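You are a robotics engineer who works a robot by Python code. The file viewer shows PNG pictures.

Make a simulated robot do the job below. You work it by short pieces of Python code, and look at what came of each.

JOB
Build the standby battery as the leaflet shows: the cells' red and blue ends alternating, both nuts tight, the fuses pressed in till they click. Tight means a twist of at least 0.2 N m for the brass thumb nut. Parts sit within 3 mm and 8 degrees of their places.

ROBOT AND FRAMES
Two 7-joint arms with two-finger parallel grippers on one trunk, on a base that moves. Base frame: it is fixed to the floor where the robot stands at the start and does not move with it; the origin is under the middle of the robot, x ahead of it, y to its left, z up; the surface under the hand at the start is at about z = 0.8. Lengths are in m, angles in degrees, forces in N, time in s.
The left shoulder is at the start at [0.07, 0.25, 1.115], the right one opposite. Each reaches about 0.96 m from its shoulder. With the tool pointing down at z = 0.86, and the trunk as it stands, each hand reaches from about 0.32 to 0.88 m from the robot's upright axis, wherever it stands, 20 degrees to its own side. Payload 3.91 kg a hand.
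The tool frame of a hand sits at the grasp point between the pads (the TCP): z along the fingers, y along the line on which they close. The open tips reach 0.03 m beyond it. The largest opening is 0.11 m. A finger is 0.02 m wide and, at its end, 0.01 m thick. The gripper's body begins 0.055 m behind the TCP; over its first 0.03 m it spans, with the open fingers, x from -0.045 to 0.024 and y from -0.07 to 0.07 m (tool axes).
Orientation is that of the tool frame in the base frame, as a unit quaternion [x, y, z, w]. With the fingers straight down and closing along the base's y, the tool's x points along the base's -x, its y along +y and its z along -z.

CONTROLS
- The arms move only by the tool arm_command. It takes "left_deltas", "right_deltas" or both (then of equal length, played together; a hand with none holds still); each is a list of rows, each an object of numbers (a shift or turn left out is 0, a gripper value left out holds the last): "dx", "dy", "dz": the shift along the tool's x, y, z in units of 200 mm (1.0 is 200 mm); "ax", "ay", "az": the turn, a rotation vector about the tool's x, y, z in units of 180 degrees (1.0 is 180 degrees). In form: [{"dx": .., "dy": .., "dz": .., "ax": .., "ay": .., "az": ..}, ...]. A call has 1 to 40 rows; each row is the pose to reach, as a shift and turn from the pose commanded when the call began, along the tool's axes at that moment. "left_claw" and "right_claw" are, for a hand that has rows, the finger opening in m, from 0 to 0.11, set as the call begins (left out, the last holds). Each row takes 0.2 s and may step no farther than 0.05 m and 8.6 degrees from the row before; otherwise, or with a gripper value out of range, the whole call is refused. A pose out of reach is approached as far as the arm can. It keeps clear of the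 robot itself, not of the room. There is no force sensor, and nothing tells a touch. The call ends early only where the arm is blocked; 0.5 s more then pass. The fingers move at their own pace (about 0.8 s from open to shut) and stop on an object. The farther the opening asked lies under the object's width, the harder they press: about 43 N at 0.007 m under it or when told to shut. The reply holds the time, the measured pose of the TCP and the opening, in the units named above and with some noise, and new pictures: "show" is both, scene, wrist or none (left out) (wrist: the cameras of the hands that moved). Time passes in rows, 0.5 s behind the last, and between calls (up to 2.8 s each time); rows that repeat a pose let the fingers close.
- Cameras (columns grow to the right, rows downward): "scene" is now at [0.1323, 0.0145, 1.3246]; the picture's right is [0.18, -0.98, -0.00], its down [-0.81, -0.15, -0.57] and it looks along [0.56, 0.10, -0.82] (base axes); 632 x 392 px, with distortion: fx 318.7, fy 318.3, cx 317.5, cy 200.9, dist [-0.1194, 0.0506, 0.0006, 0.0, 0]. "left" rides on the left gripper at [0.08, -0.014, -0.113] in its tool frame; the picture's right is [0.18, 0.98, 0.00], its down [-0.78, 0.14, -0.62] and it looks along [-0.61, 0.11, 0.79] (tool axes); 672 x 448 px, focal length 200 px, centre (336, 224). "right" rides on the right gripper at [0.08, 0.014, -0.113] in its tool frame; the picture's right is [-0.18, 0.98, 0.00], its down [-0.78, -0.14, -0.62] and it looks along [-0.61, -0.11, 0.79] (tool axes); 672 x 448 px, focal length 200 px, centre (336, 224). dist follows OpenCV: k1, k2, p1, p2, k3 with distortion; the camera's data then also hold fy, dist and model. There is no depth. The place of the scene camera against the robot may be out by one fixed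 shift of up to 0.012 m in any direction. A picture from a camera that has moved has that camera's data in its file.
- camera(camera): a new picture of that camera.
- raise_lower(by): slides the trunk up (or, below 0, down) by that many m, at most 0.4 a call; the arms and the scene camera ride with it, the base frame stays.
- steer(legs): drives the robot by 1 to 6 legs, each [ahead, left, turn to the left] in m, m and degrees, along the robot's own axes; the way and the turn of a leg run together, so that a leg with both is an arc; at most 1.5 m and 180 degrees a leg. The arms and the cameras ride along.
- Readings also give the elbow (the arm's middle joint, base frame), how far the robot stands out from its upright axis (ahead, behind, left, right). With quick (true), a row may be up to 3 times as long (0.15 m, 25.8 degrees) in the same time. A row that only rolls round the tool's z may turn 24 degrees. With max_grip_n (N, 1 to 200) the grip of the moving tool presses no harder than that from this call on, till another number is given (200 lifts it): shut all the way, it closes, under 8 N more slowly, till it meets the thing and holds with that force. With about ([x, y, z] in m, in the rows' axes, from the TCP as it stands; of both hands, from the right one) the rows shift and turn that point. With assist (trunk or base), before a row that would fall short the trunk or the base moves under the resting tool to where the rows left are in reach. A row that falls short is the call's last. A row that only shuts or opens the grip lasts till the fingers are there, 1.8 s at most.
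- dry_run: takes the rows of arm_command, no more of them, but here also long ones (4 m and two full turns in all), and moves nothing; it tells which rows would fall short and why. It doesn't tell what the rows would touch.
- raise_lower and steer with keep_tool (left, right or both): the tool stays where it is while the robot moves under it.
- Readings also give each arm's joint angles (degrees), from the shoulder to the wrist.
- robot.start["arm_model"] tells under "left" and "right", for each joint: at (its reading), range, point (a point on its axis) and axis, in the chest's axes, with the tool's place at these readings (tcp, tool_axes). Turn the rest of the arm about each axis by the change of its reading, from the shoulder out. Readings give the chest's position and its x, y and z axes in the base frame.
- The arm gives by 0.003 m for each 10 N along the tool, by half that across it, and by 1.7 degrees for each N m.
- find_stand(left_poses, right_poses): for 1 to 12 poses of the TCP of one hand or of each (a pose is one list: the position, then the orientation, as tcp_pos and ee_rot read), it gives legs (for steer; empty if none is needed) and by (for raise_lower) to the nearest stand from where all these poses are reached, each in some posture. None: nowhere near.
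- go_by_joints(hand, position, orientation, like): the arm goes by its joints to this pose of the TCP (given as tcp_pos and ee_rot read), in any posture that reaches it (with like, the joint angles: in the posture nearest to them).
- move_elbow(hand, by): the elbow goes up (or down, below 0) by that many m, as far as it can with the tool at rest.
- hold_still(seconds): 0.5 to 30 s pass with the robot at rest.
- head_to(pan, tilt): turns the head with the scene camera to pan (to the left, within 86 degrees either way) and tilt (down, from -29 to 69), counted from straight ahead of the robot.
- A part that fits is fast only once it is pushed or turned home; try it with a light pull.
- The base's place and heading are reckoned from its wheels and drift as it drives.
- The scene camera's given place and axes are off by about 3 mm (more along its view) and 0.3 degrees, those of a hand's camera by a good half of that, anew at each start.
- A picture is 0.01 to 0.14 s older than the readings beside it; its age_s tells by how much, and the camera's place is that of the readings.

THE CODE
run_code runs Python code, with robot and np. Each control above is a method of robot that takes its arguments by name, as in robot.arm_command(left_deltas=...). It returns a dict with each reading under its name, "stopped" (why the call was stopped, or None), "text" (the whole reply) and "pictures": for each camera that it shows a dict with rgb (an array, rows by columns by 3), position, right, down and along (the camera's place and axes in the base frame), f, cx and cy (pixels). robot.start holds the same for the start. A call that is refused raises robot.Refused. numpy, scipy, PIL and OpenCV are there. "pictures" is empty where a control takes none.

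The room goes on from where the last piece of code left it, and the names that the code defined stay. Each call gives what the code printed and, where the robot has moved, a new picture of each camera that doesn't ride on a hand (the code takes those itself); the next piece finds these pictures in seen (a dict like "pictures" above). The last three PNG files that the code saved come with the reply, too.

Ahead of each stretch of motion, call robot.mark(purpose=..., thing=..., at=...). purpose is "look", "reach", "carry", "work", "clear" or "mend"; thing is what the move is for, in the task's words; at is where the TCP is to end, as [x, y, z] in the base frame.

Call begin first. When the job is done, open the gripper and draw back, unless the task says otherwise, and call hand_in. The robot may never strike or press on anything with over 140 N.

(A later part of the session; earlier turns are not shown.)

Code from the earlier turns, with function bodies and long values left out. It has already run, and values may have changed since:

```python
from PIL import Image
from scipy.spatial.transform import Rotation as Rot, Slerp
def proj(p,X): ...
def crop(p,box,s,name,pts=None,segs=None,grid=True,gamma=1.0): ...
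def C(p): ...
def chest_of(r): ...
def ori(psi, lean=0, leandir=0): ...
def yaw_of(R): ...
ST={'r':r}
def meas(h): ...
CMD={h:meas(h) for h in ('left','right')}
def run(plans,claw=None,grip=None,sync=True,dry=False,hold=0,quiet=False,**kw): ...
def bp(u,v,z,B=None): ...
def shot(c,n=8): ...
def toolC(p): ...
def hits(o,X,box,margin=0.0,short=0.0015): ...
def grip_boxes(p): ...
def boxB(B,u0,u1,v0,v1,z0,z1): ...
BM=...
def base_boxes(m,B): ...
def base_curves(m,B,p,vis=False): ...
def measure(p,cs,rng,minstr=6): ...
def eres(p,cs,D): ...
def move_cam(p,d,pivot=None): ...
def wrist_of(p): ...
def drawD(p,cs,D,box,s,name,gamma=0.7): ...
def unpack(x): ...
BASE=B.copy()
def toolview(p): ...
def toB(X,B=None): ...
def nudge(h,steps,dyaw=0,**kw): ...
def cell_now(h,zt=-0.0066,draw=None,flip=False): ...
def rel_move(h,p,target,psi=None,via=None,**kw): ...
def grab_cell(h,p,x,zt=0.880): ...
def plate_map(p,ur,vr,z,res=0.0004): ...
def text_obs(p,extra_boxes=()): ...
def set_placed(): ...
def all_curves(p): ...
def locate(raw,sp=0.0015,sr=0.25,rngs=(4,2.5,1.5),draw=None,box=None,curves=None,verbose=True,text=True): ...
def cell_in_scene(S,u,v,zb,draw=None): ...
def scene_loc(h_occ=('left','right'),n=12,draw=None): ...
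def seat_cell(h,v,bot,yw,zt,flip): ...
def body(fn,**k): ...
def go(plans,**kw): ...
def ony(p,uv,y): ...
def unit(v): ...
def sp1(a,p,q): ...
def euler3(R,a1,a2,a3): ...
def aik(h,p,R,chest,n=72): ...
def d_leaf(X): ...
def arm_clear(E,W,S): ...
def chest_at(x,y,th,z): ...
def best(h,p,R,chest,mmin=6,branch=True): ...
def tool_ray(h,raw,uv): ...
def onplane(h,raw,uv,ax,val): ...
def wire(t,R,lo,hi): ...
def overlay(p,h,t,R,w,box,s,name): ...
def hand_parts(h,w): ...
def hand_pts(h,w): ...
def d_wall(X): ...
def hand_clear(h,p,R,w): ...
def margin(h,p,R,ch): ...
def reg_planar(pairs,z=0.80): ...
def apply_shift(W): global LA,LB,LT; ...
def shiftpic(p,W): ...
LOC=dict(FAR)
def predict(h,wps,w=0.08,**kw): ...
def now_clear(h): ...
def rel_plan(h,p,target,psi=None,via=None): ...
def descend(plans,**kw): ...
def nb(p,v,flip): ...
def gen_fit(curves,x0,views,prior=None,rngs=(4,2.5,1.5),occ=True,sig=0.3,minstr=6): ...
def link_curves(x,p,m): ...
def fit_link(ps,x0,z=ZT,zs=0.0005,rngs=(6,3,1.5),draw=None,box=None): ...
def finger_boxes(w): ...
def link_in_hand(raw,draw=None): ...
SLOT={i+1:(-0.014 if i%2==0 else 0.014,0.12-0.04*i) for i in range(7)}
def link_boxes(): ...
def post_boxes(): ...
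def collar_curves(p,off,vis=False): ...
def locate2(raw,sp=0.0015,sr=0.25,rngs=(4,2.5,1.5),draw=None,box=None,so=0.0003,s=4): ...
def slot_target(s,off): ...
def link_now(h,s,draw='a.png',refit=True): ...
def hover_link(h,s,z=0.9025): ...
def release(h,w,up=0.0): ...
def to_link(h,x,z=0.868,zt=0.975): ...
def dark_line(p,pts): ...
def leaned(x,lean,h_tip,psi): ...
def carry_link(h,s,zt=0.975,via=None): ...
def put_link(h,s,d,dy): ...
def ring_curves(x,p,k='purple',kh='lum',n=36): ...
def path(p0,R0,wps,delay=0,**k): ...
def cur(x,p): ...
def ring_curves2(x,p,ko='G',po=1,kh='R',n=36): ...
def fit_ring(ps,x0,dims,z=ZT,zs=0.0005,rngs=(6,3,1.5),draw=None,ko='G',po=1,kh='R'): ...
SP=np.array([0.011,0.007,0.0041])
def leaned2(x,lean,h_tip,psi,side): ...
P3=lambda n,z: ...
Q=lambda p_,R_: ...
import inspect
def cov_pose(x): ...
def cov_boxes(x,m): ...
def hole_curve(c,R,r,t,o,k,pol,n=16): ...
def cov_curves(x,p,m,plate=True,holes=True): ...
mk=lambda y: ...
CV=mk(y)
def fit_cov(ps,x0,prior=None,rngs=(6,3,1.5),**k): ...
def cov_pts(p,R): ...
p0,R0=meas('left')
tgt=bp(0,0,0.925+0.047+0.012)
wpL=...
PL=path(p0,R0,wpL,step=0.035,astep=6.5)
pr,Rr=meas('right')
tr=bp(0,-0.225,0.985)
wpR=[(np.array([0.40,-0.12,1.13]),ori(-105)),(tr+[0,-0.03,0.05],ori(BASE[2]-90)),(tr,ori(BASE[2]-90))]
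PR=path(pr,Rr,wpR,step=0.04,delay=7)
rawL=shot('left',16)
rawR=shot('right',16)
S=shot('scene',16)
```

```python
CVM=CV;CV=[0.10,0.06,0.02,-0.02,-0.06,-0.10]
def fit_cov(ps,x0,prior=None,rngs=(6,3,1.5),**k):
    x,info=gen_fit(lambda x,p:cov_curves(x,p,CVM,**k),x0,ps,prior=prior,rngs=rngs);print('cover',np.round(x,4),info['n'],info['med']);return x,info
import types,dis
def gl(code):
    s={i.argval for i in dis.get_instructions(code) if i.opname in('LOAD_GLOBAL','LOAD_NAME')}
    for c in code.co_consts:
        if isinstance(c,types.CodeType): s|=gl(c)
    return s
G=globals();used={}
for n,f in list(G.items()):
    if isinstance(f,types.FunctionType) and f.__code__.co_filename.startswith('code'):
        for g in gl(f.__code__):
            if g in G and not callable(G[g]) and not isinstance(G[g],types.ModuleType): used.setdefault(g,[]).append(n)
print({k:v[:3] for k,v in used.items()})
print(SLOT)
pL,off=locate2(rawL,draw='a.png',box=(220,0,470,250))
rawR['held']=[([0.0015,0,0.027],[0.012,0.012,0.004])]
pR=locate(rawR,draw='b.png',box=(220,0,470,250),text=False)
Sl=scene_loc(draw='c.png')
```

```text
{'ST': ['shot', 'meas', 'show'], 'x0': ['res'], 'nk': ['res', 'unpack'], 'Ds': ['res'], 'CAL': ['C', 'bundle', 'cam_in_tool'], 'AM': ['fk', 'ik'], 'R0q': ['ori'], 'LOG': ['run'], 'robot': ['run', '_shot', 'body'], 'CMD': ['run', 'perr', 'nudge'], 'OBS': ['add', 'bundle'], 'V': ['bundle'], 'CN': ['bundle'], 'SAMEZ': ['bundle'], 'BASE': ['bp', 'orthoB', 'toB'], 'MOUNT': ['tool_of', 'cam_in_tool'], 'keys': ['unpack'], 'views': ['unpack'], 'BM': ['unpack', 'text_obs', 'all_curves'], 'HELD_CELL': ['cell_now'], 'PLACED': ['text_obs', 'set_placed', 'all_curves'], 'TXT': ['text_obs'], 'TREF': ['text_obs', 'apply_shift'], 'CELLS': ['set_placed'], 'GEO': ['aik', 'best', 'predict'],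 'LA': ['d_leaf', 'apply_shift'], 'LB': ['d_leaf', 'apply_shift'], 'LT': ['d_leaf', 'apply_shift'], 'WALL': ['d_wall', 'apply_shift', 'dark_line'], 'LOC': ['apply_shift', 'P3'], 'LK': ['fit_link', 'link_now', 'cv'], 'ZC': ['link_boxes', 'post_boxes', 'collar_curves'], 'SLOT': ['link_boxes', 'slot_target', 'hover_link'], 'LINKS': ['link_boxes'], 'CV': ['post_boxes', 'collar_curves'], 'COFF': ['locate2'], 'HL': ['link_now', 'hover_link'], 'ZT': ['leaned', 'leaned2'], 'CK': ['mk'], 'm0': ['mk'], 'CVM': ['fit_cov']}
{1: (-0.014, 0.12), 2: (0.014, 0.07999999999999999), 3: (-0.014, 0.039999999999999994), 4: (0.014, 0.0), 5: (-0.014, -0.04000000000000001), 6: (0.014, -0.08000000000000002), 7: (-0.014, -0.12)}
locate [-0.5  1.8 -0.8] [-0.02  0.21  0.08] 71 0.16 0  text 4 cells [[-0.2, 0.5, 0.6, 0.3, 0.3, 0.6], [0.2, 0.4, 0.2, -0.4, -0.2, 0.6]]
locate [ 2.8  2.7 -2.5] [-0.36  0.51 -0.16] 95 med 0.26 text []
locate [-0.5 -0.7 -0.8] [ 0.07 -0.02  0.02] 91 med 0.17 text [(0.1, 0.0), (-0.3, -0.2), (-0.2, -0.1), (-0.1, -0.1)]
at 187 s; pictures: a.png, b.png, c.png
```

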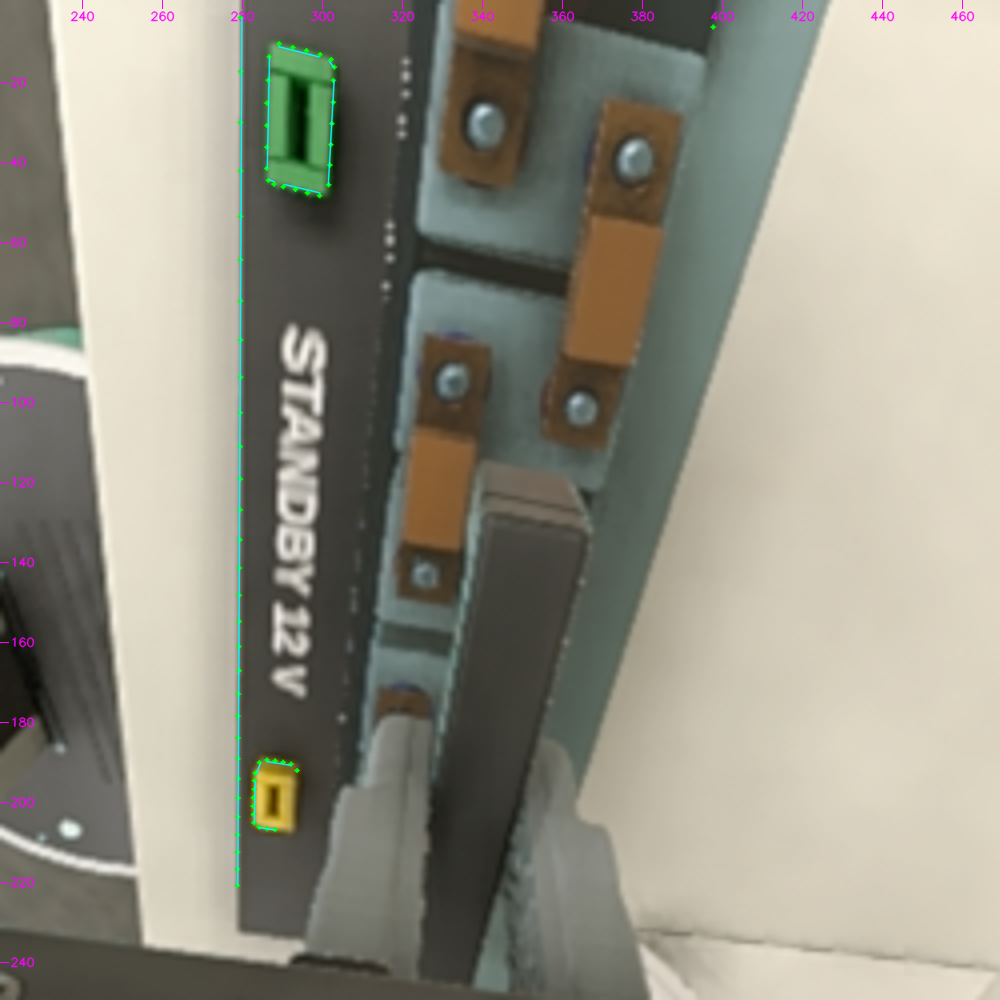

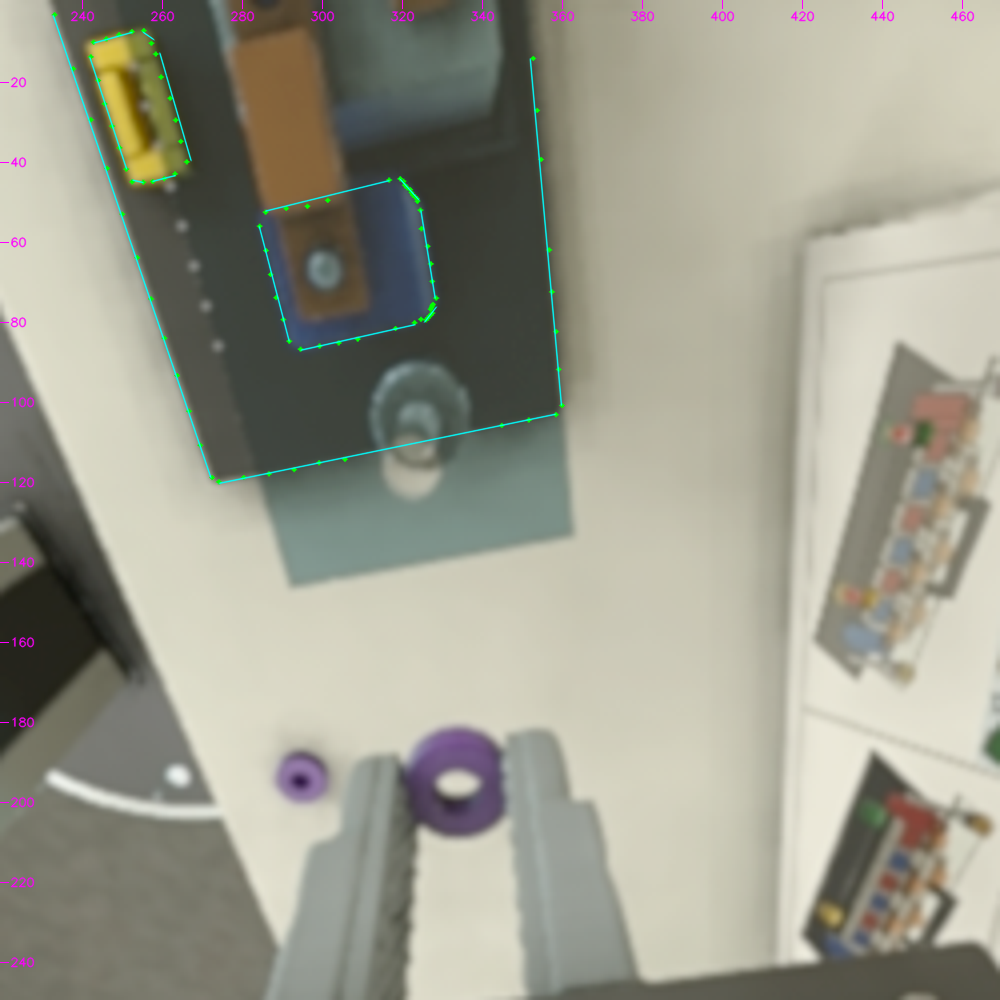

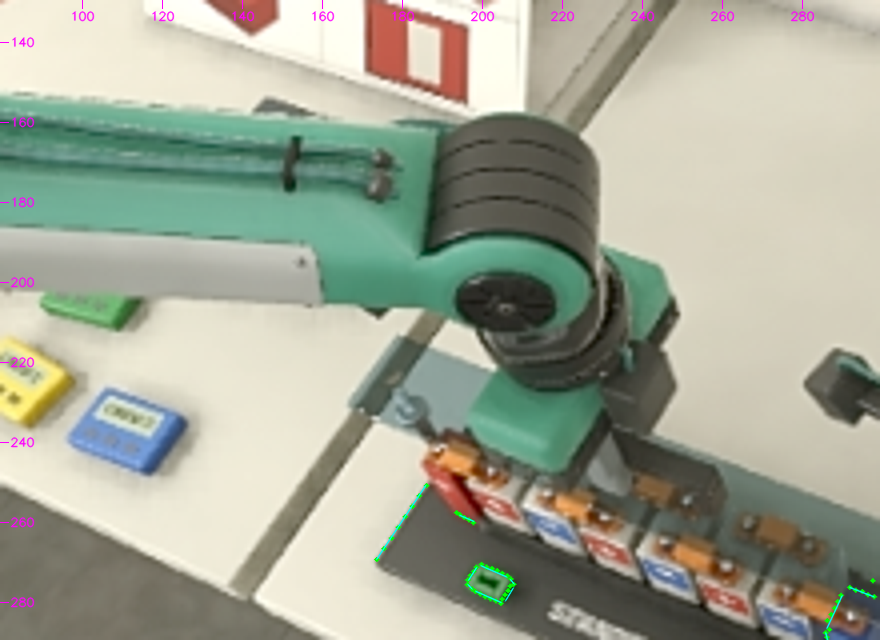

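```python
def cov_curves2(x,p,m):
    o=p['position'];bs=base_boxes(BM,BASE);blk=[bs['plate'],boxB(BASE,-.028,.03,-.155,.155,.81,.903)]+[boxB(BASE,-.012,.012,s*.168-.012,s*.168+.012,.81,.904) for s in (-1,1)]+[boxB(BASE,-.005,.005,s*.168-.005,s*.168+.005,.81,.926) for s in (-1,1)]
    out=[]
    for c in cov_curves(x,p,m):
        if c[0] in('bar','leg'): continue
        far=c[1]+(c[1]-o)/np.linalg.norm(c[1]-o,axis=1)[:,None]*0.4
        ok=c[6]&~np.any([hits(o,far,b,margin=0.0012) for b in blk],0)
        out.append(c[:6]+(ok,))
    return out
def stud_segs(p):
    a=np.linspace(0,2*np.pi,33);sg=[]
    for s in (-1,1):
        for r_,z in ((BM['cr'],BM['cz']),(BM['str_'],BM['stz'])): sg.append(proj(p,bp(0,s*.168,z)+np.c_[r_*np.cos(a),r_*np.sin(a),0*a]))
    return sg
def cov_now(pL,pR,Sl,free=False,draw=True):
    t,R=toolC(pL);c0=t+R.apply([-0.0008,0.0003,0.0462]);e=(R*ori(0).inv()).as_euler('ZYX',degrees=True);x0=np.r_[c0,e]
    if free:
        y,info=gen_fit(lambda y,p:cov_curves2(y[:6],p,CVM|dict(t=y[6],W=y[7],hr=y[8],L=y[9])),np.r_[x0,0.002,0.027,0.005,0.184],[pL,pR,Sl],prior=lambda y:np.r_[(y[:6]-x0)/[.002,.002,.0015,.5,.5,.4],(y[6:]-[.0025,.027,.005,.184])/[.0005,.001,.001,.0005]],rngs=(4,2.5,1.5));print(y[6:]);x=y[:6];CVM.update(t=y[6],W=y[7],hr=y[8],L=y[9])
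    else: x,info=gen_fit(lambda y,p:cov_curves2(y,p,CVM),x0,[pL,pR,Sl],prior=lambda y:(y-x0)/[.002,.002,.0015,.5,.5,.4],rngs=(4,2.5,1.5))
    for nm,xx in (('from hand',x0),('fit',x)):
        c,Rm=cov_pose(xx);print(nm,'holes (u,v,z) mm',[np.round((toB(c+Rm@[s*.168,0,0])-[0,-s*.168,0])*1000,2) for s in (-1,1)],np.round(xx[3:]-[BASE[2]-90,0,0],2))
    print(info['n'],info['med'])
    if draw:
        for p,D,box,s,nm in ((pR,info['Ds'][1],(270,70,380,160),10,'a.png'),(Sl,info['Ds'][2],(160,205,215,255),18,'b.png'),(Sl,info['Ds'][2],(280,255,330,300),18,'c.png')):
            cs=cov_curves2(x,p,CVM);crop(p,box,s,nm,pts=np.concatenate([d[2] for d in D]),segs=[proj(p,c[1]) for c in cs if c[6].any() or c[0]=='h']+stud_segs(p),gamma=0.8)
    return x
xc=cov_now(pL,pR,Sl,free=True)
```

```text
[ 0.0025  0.0262 -0.0113  0.1838]
from hand holes (u,v,z) mm [array([  1.24,  -0.53, 935.47]), array([  0.88,  -0.52, 937.6 ])] [-0.06 -0.36 -0.25]
fit holes (u,v,z) mm [array([  2.22,  -0.33, 936.78]), array([  0.81,  -0.3 , 941.16])] [-0.24 -0.75 -0.26]
44 0.08
at 187 s; pictures: a.png, b.png, c.png
```

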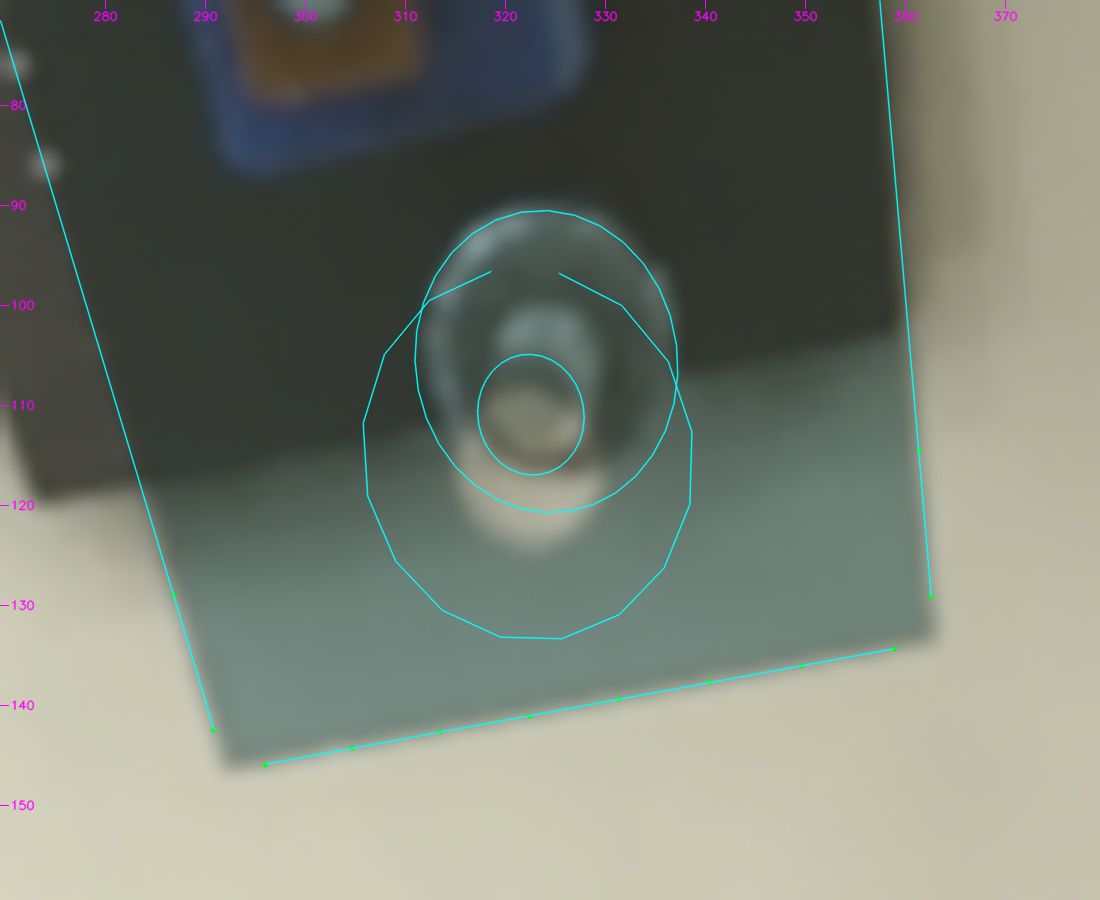

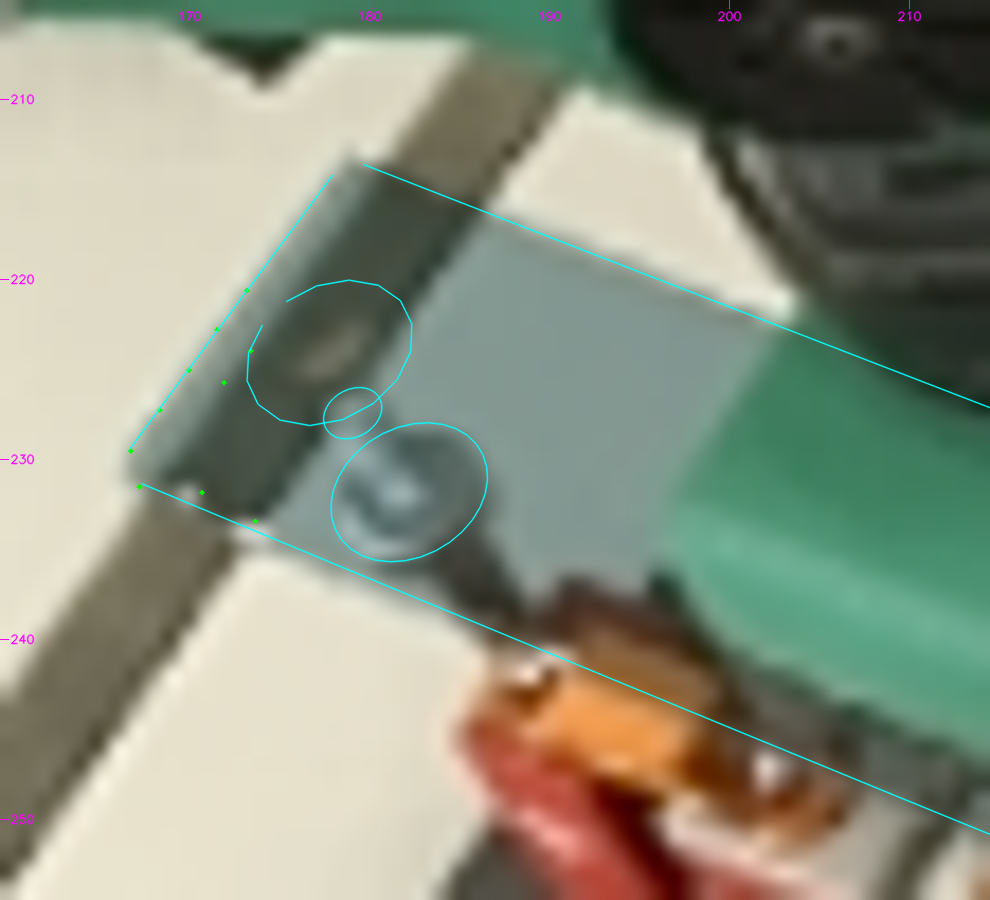

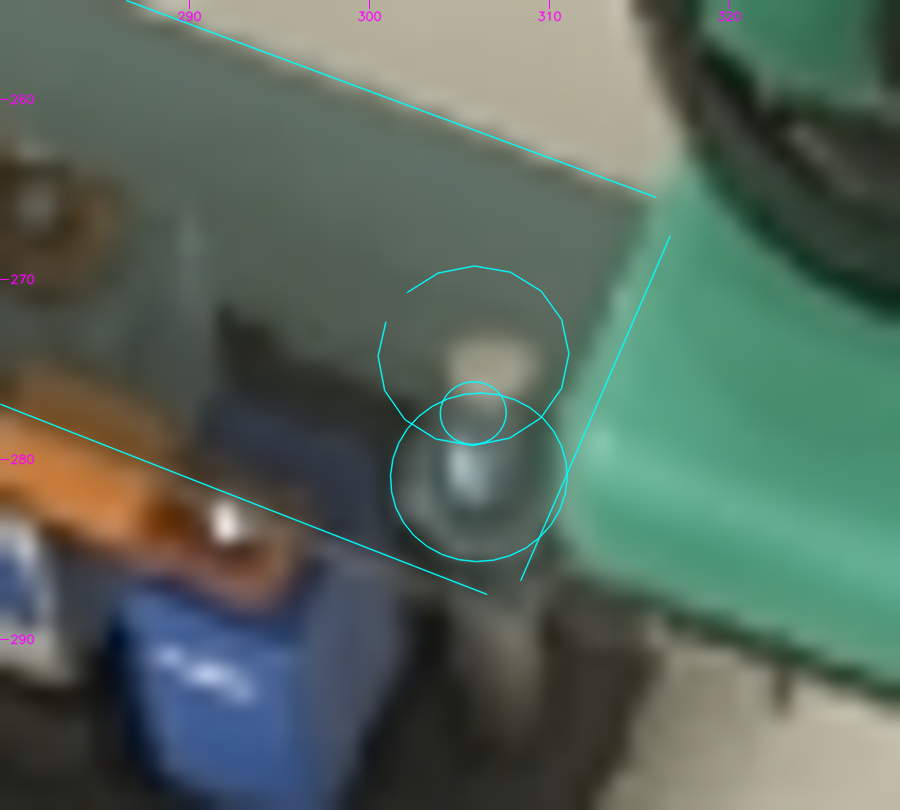

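```python
CVM.update(hr=0.005,t=0.0025,W=0.0264,L=0.184)
def nudge6(h,d,rv=(0,0,0),**kw):
    """d: (du,dv,dz); rv: turn about (u,v,z) in degrees; from the commanded pose"""
    p,R=CMD[h];Bz=Rot.from_euler('z',BASE[2],degrees=True)
    return run({h:[(p+Bz.apply(d),Rot.from_rotvec(Bz.apply(np.radians(rv)))*R)]},sync=False,**kw)
r=nudge6('left',(-0.0015,0.0008,-0.009),(0.5,-0.15,0.22))
def look_cov():
    global rawL,rawR,pL,pR,Sl
    rawL=shot('left',16);rawR=shot('right',16);rawL['held']=[([0,0,0.026],[0.056,0.008,0.021])];rawR['held']=[([0.0015,0,0.027],[0.012,0.012,0.004])]
    pL,off=locate2(rawL);pR=locate(rawR,text=False);Sl=scene_loc(n=20)
look_cov()
_cc2=cov_curves2
def cov_curves2(x,p,m): return [c[:6]+(c[6]&(c[0]!='h'),) for c in _cc2(x,p,m)]
xc=cov_now(pL,pR,Sl)
```

```text
left [0.4225, 0.324, 0.975] yaw -99.82 z [ 0.0031  0.0026 -1.    ] w 0.0154 q [67.4, 57.4, -101.9, 123.7, 61.1, -72.3, -29.1] elb [0.2856, 0.6457, 1.2886]
t 187.8 base [0.0179, 0.059, 1.6] chest [0.0229, 0.0624, 1.3821]
  err mm [ 2.01  1.22 -0.  ] deg [-0.32  0.06 -0.43] 1 rows
["left joints allow a turn about the tool's z of: [150.0, -210.0]"]
locate [-0.2  0.5 -1.5] [-0.16  0.08  0.16] 68 0.15 0  text 4 cells [[-0.2, 0.5, 0.6, 0.3, 0.3, 0.6], [0.2, 0.4, 0.2, -0.4, -0.2, 0.6]]
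locate [ 1.9  3.7 -3.5] [-0.43  0.47 -0.3 ] 89 med 0.24 text []
locate [-0.8 -1.2 -1.1] [ 0.1  -0.03 -0.01] 84 med 0.21 text [(0.1, 0.0), (-0.3, -0.2), (-0.2, -0.1), (-0.1, -0.1)]
from hand holes (u,v,z) mm [array([ -0.62,   1.54, 927.83]), array([ -1.24,   1.54, 927.57])] [-0.11  0.04  0.12]
fit holes (u,v,z) mm [array([  0.45,   1.32, 927.72]), array([ -1.23,   1.33, 930.37])] [-0.29 -0.45  0.26]
43 0.07
at 188 s; pictures: scene, a.png, b.png, c.png
```

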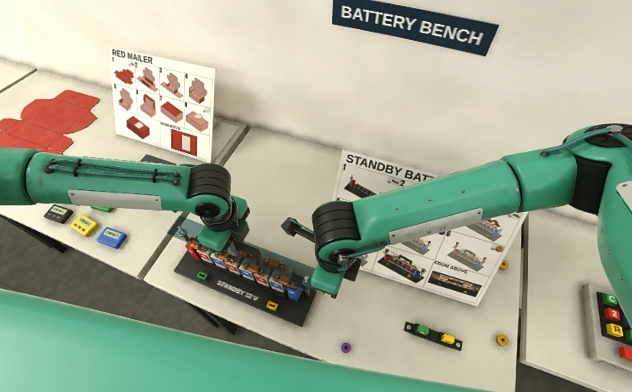

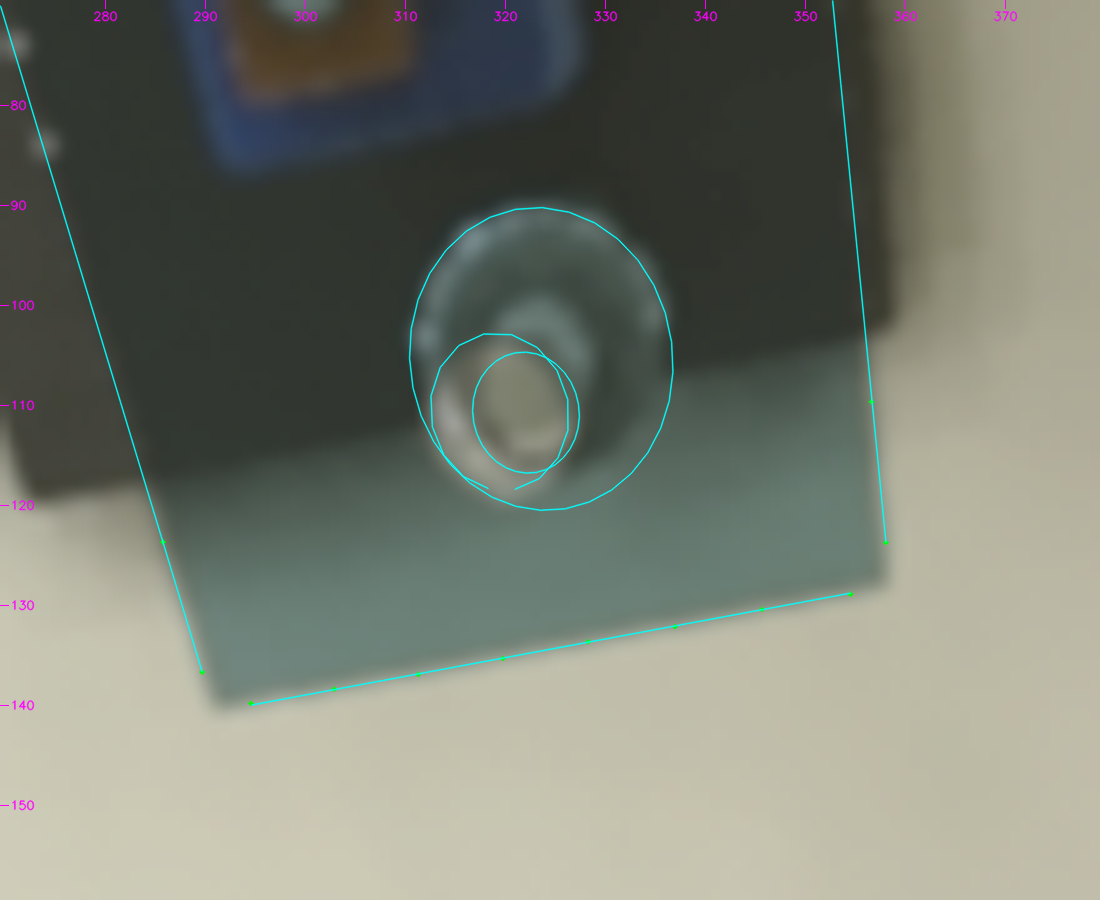

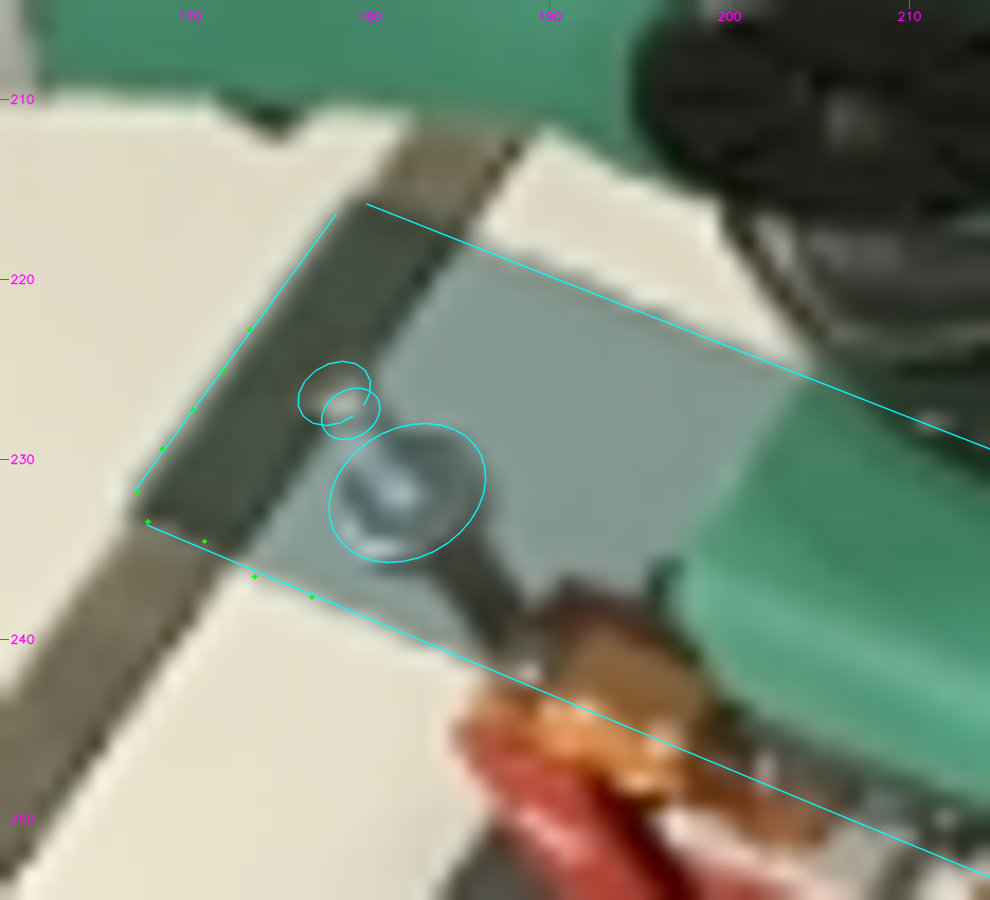

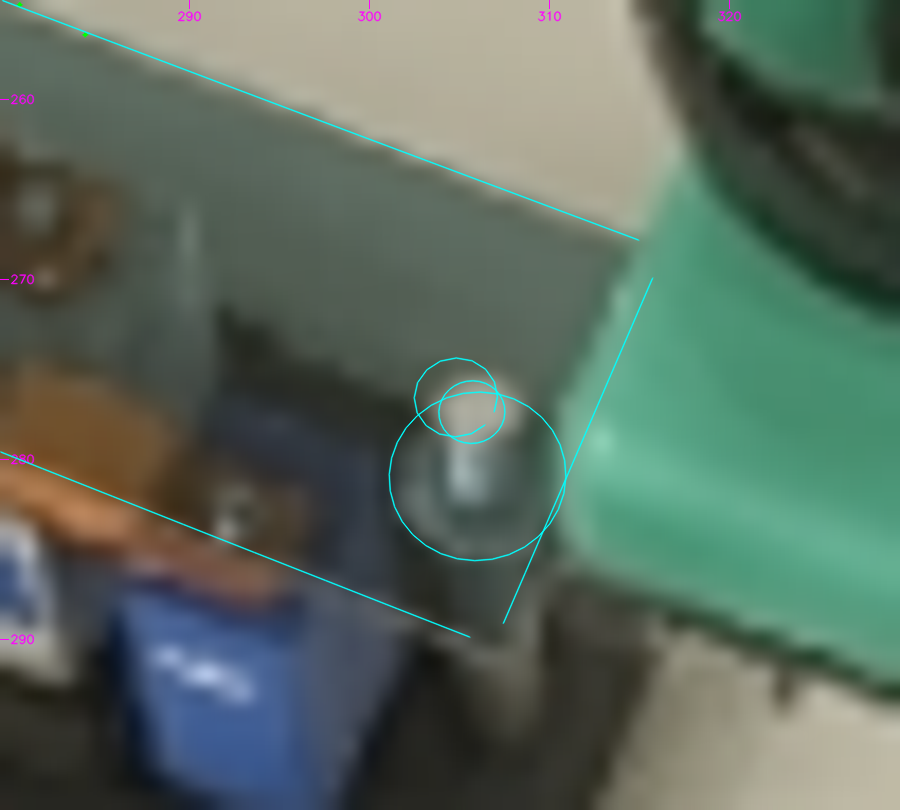

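```python
r=nudge('left',[(0.0008,-0.0004,-0.001),(0.0008,-0.0004,-0.009)],dyaw=0.25,step=0.003)
look_cov();xc=cov_now(pL,pR,Sl)
```

```text
left [0.4233, 0.3222, 0.9663] yaw -99.49 z [ 0.0015  0.0013 -1.    ] w 0.0154 q [66.6, 56.9, -102.0, 122.7, 60.4, -71.6, -28.7] elb [0.2837, 0.6419, 1.2837]
t 189.1 base [0.0179, 0.0591, 1.6] chest [0.0229, 0.0625, 1.3821]
  err mm [ 2.08 -0.06  0.3 ] deg [-0.39  0.14 -0.36] 5 rows
["left joints allow a turn about the tool's z of: [160.0, -210.0]"]
locate [-0.5  1.4 -0.6] [-0.13  0.2   0.02] 67 0.17 0  text 4 cells [[-0.2, 0.5, 0.6, 0.3, 0.3, 0.6], [0.2, 0.4, 0.2, -0.4, -0.2, 0.6]]
locate [ 2.2  3.2 -3.7] [-0.35  0.51 -0.28] 90 med 0.26 text []
locate [-0.5 -1.1 -1. ] [ 0.09 -0.01  0.  ] 84 med 0.18 text [(0.0, 0.0), (-0.3, -0.2), (-0.2, -0.1), (-0.2, -0.1)]
from hand holes (u,v,z) mm [array([ -0.62,   0.58, 919.48]), array([  0.75,   0.58, 918.7 ])] [ 0.23  0.13 -0.06]
fit holes (u,v,z) mm [array([ -1.16,   0.62, 925.56]), array([  0.52,   0.64, 922.19])] [0.29 0.58 0.15]
43 0.07
at 189 s; pictures: scene, a.png, b.png, c.png
```

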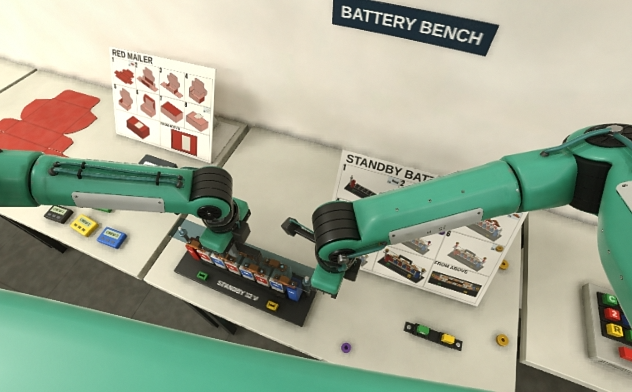

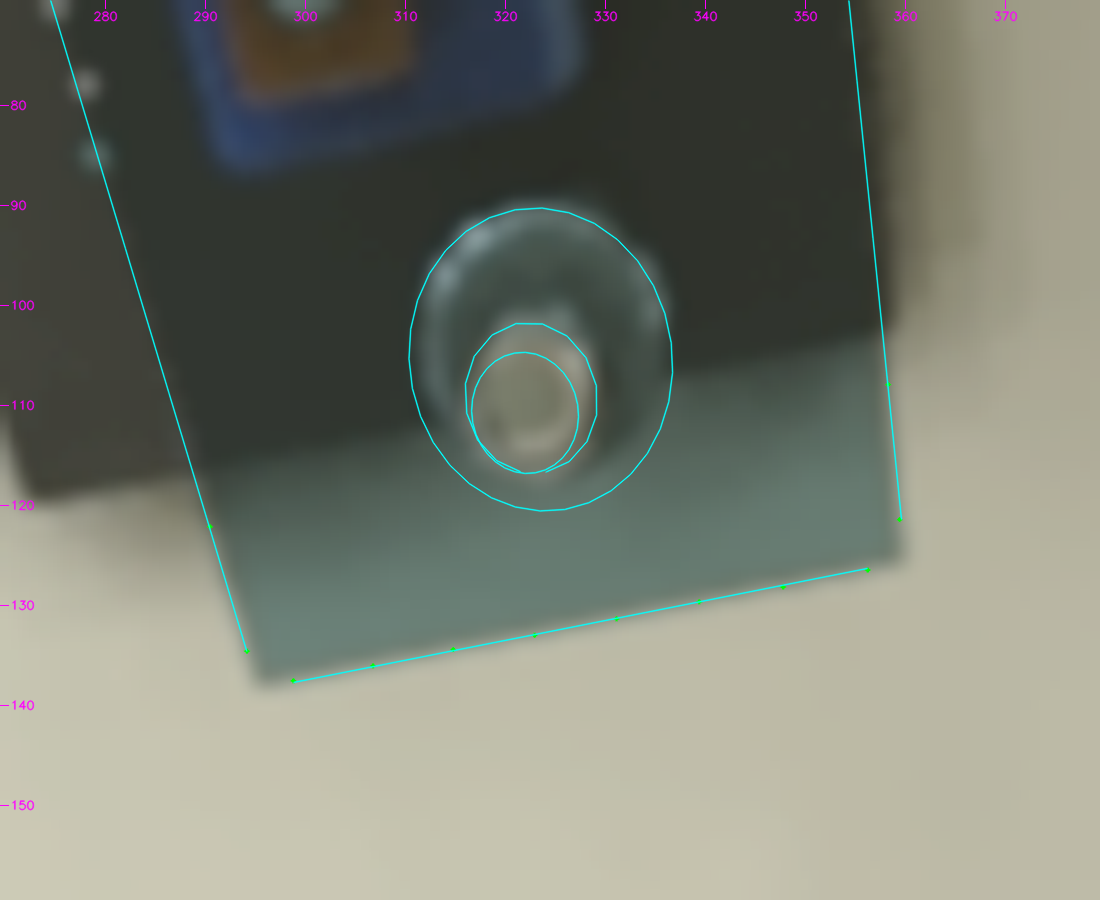

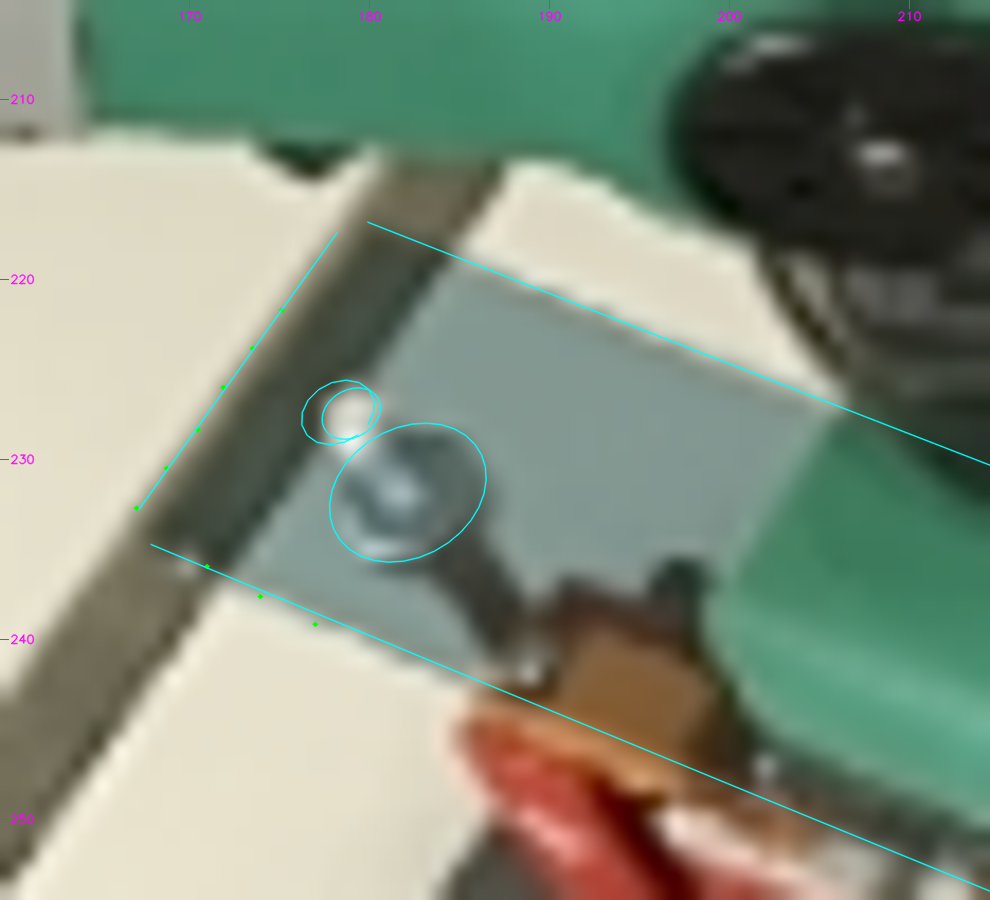

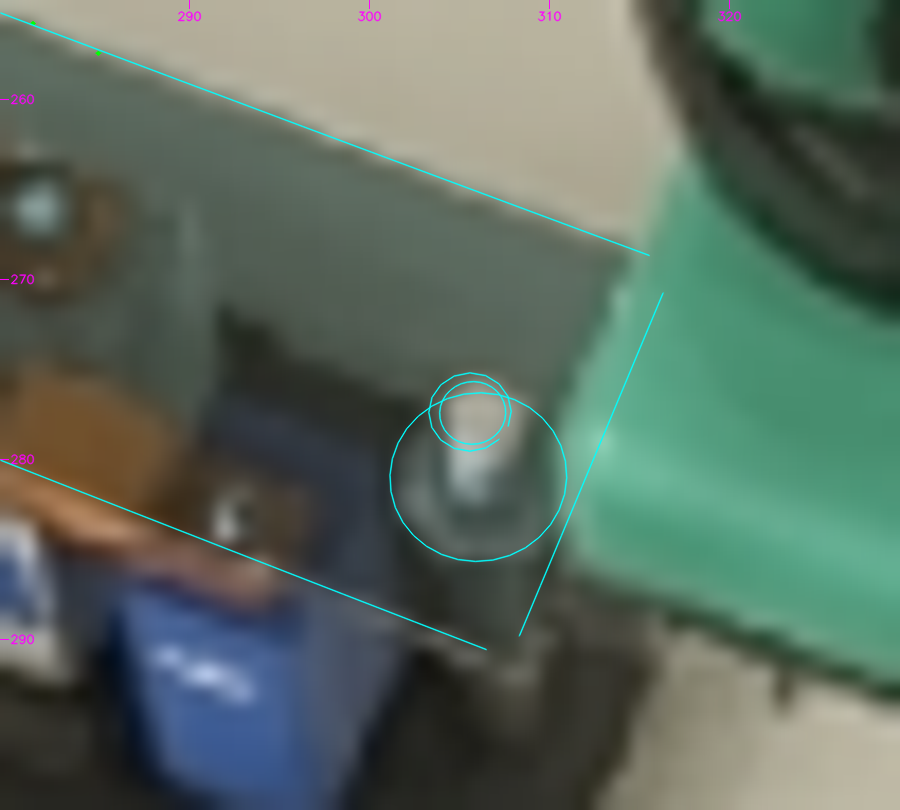

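```python
r=nudge('left',[(0,0,-0.0155)],step=0.005)
look_cov();xc=cov_now(pL,pR,Sl)
```

```text
left [0.4219, 0.3223, 0.9516] yaw -99.49 z [ 0.0015  0.0013 -1.    ] w 0.0154 q [65.2, 56.1, -102.4, 121.1, 59.1, -70.5, -28.8] elb [0.2889, 0.6403, 1.276]
t 190.4 base [0.0179, 0.0591, 1.7] chest [0.0208, 0.0623, 1.3814]
  err mm [0.68 0.04 1.1 ] deg [-0.39  0.14 -0.36] 5 rows
["left joints allow a turn about the tool's z of: [160.0, -210.0]"]
locate [-0.4  0.9 -1.1] [-0.09  0.1   0.2 ] 66 0.11 0  text 4 cells [[-0.2, 0.5, 0.6, 0.3, 0.3, 0.6], [0.2, 0.4, 0.2, -0.4, -0.2, 0.6]]
locate [ 2.7  3.4 -3.2] [-0.42  0.55 -0.26] 89 med 0.2 text []
locate [-0.5 -0.9 -1.3] [ 0.08 -0.01 -0.02] 84 med 0.18 text [(0.1, 0.0), (-0.3, -0.2), (-0.1, -0.1), (-0.1, -0.1)]
from hand holes (u,v,z) mm [array([ -1.  ,   0.92, 905.12]), array([  1.38,   0.93, 904.23])] [0.41 0.15 0.03]
fit holes (u,v,z) mm [array([ -0.73,   0.4 , 906.21]), array([  1.17,   0.41, 907.  ])] [ 0.32 -0.13  0.08]
18 0.05
at 190 s; pictures: scene, a.png, b.png, c.png
```

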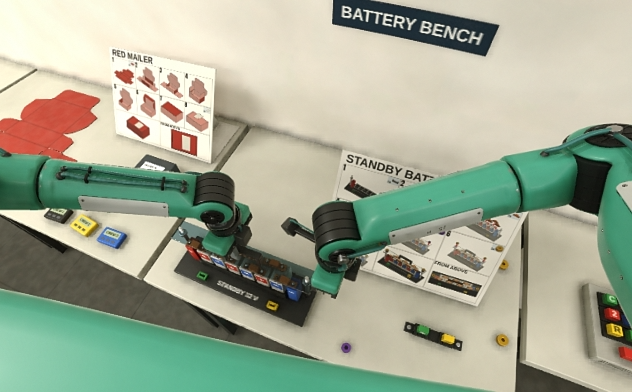

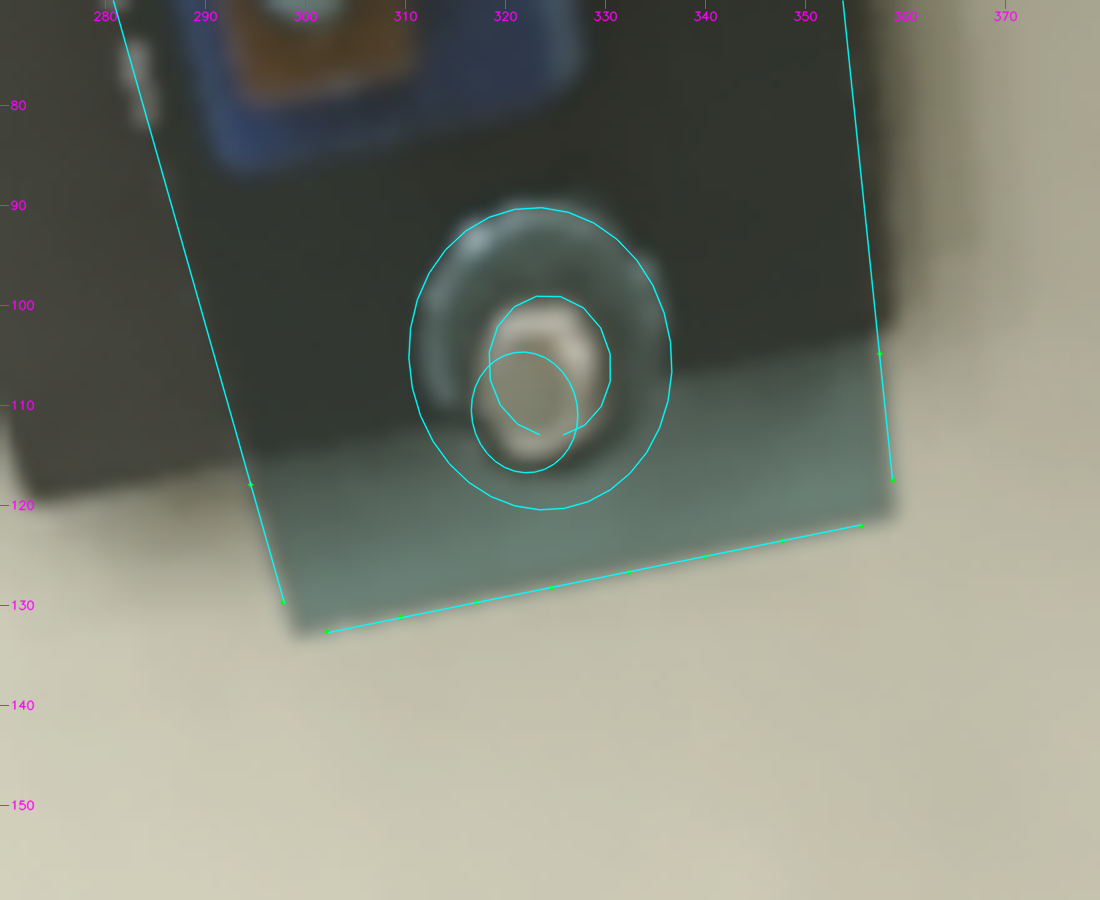

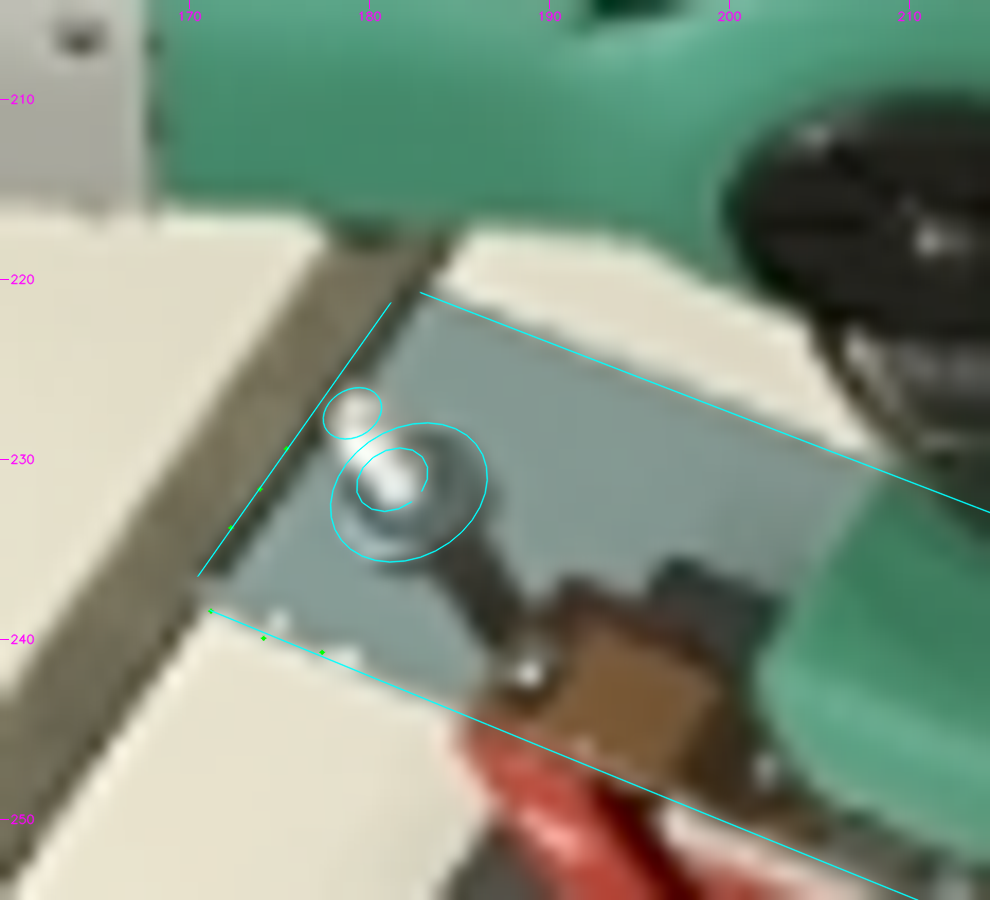

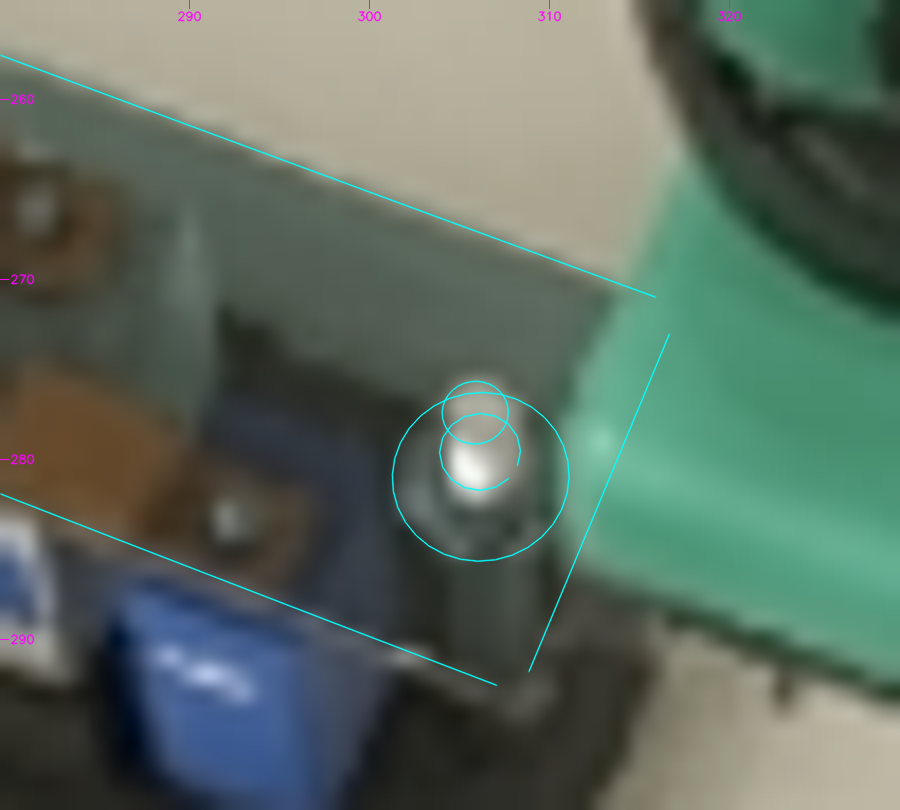

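```python
robot.mark(purpose='clear',thing='cover',at=[0.33,0.33,1.03])
before=toolview(rawL)
r=release('left',0.04)
look_cov();xc=cov_now(pL,pR,Sl,draw=False)
Image.fromarray(np.hstack([crop(before,(290,60,420,200),5,None),crop(toolview(rawL),(290,60,420,200),5,None)])).save('a.png')
xs=fit_ring([pR],LOC['sp1'],SP,draw='b.png')
LOC['sp1'][:2]=xs[:2]
ch=chest_of(ST['r'])
for psi in (-130,-100,-70,-40):
    q=np.array(ST['r']['left_joint angles']);print(psi,margin('left',np.r_[xs[:2],0.8315],ori(psi),ch),margin('left',bp(0,.168,0.94),ori(psi),ch))
for n in ('n1','n2'):
    for psi in (-100,-50,-10,40,80): print(n,psi,margin('right',np.r_[LOC[n][:2],0.835],ori(psi),ch),hand_clear('right',np.r_[LOC[n][:2],0.835],ori(psi),0.05))
```

```text
["left joints allow a turn about the tool's z of: [160.0, -210.0]"]
locate [-0.4  0.3 -1.9] [0.01 0.01 0.13] 43 0.12 0  text 3 cells [[-0.2, 0.5, 0.6, 0.3, 0.3, 0.6], [0.2, 0.4, 0.2, -0.4, -0.2, 0.6]]
locate [ 2.4  2.6 -3.2] [-0.28  0.49 -0.23] 90 med 0.21 text []
locate [-0.7 -1.  -1. ] [ 0.09 -0.02 -0.02] 84 med 0.22 text [(0.0, 0.1), (-0.4, -0.1), (-0.2, -0.1), (-0.1, -0.1)]
from hand holes (u,v,z) mm [array([ -1.23,  -0.71, 902.51]), array([  0.32,  -0.71, 901.4 ])] [ 0.26  0.19 -0.06]
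fit holes (u,v,z) mm [array([ -0.35,   0.15, 905.53]), array([  1.37,   0.16, 906.84])] [ 0.29 -0.22 -0.03]
18 0.06
ring [0.2897 0.0417 0.7993] 47 0.29
-130 (35.178666008455906, 105.79456171392667) (50.994718459409384, 109.52358864172908)
-100 (35.178666008455906, 105.79456171392667) (50.99471535512967, 109.52358864172908)
-70 (35.178666008455906, 105.79456171392667) (50.99470817704939, 109.52358864172908)
-40 (35.178666008455906, 105.79456171392667) (50.99469884852988, 109.52358864172908)
n1 -100 (34.825086038186555, 110.09303082142333) (60, 383)
n1 -50 (34.825071219546345, 110.09303082142333) (53, 385)
n1 -10 (34.82505441416251, 110.09303082142333) (59, 390)
n1 40 (34.82503986576609, 110.09303082142333) (76, 381)
n1 80 (34.82504002040963, 110.09303082142333) (60, 383)
n2 -100 (56.3002511241488, 79.23000167695432) (6, 183)
n2 -50 (56.300233397237506, 79.23000167695432) (0, 184)
n2 -10 (56.30022028009648, 79.23000167695432) (4, 189)
n2 40 (56.30021508509732, 79.23000167695432) (5, 181)
n2 80 (56.30022225652915, 79.23000167695432) (5, 183)
at 191 s; pictures: scene, a.png, b.png
```

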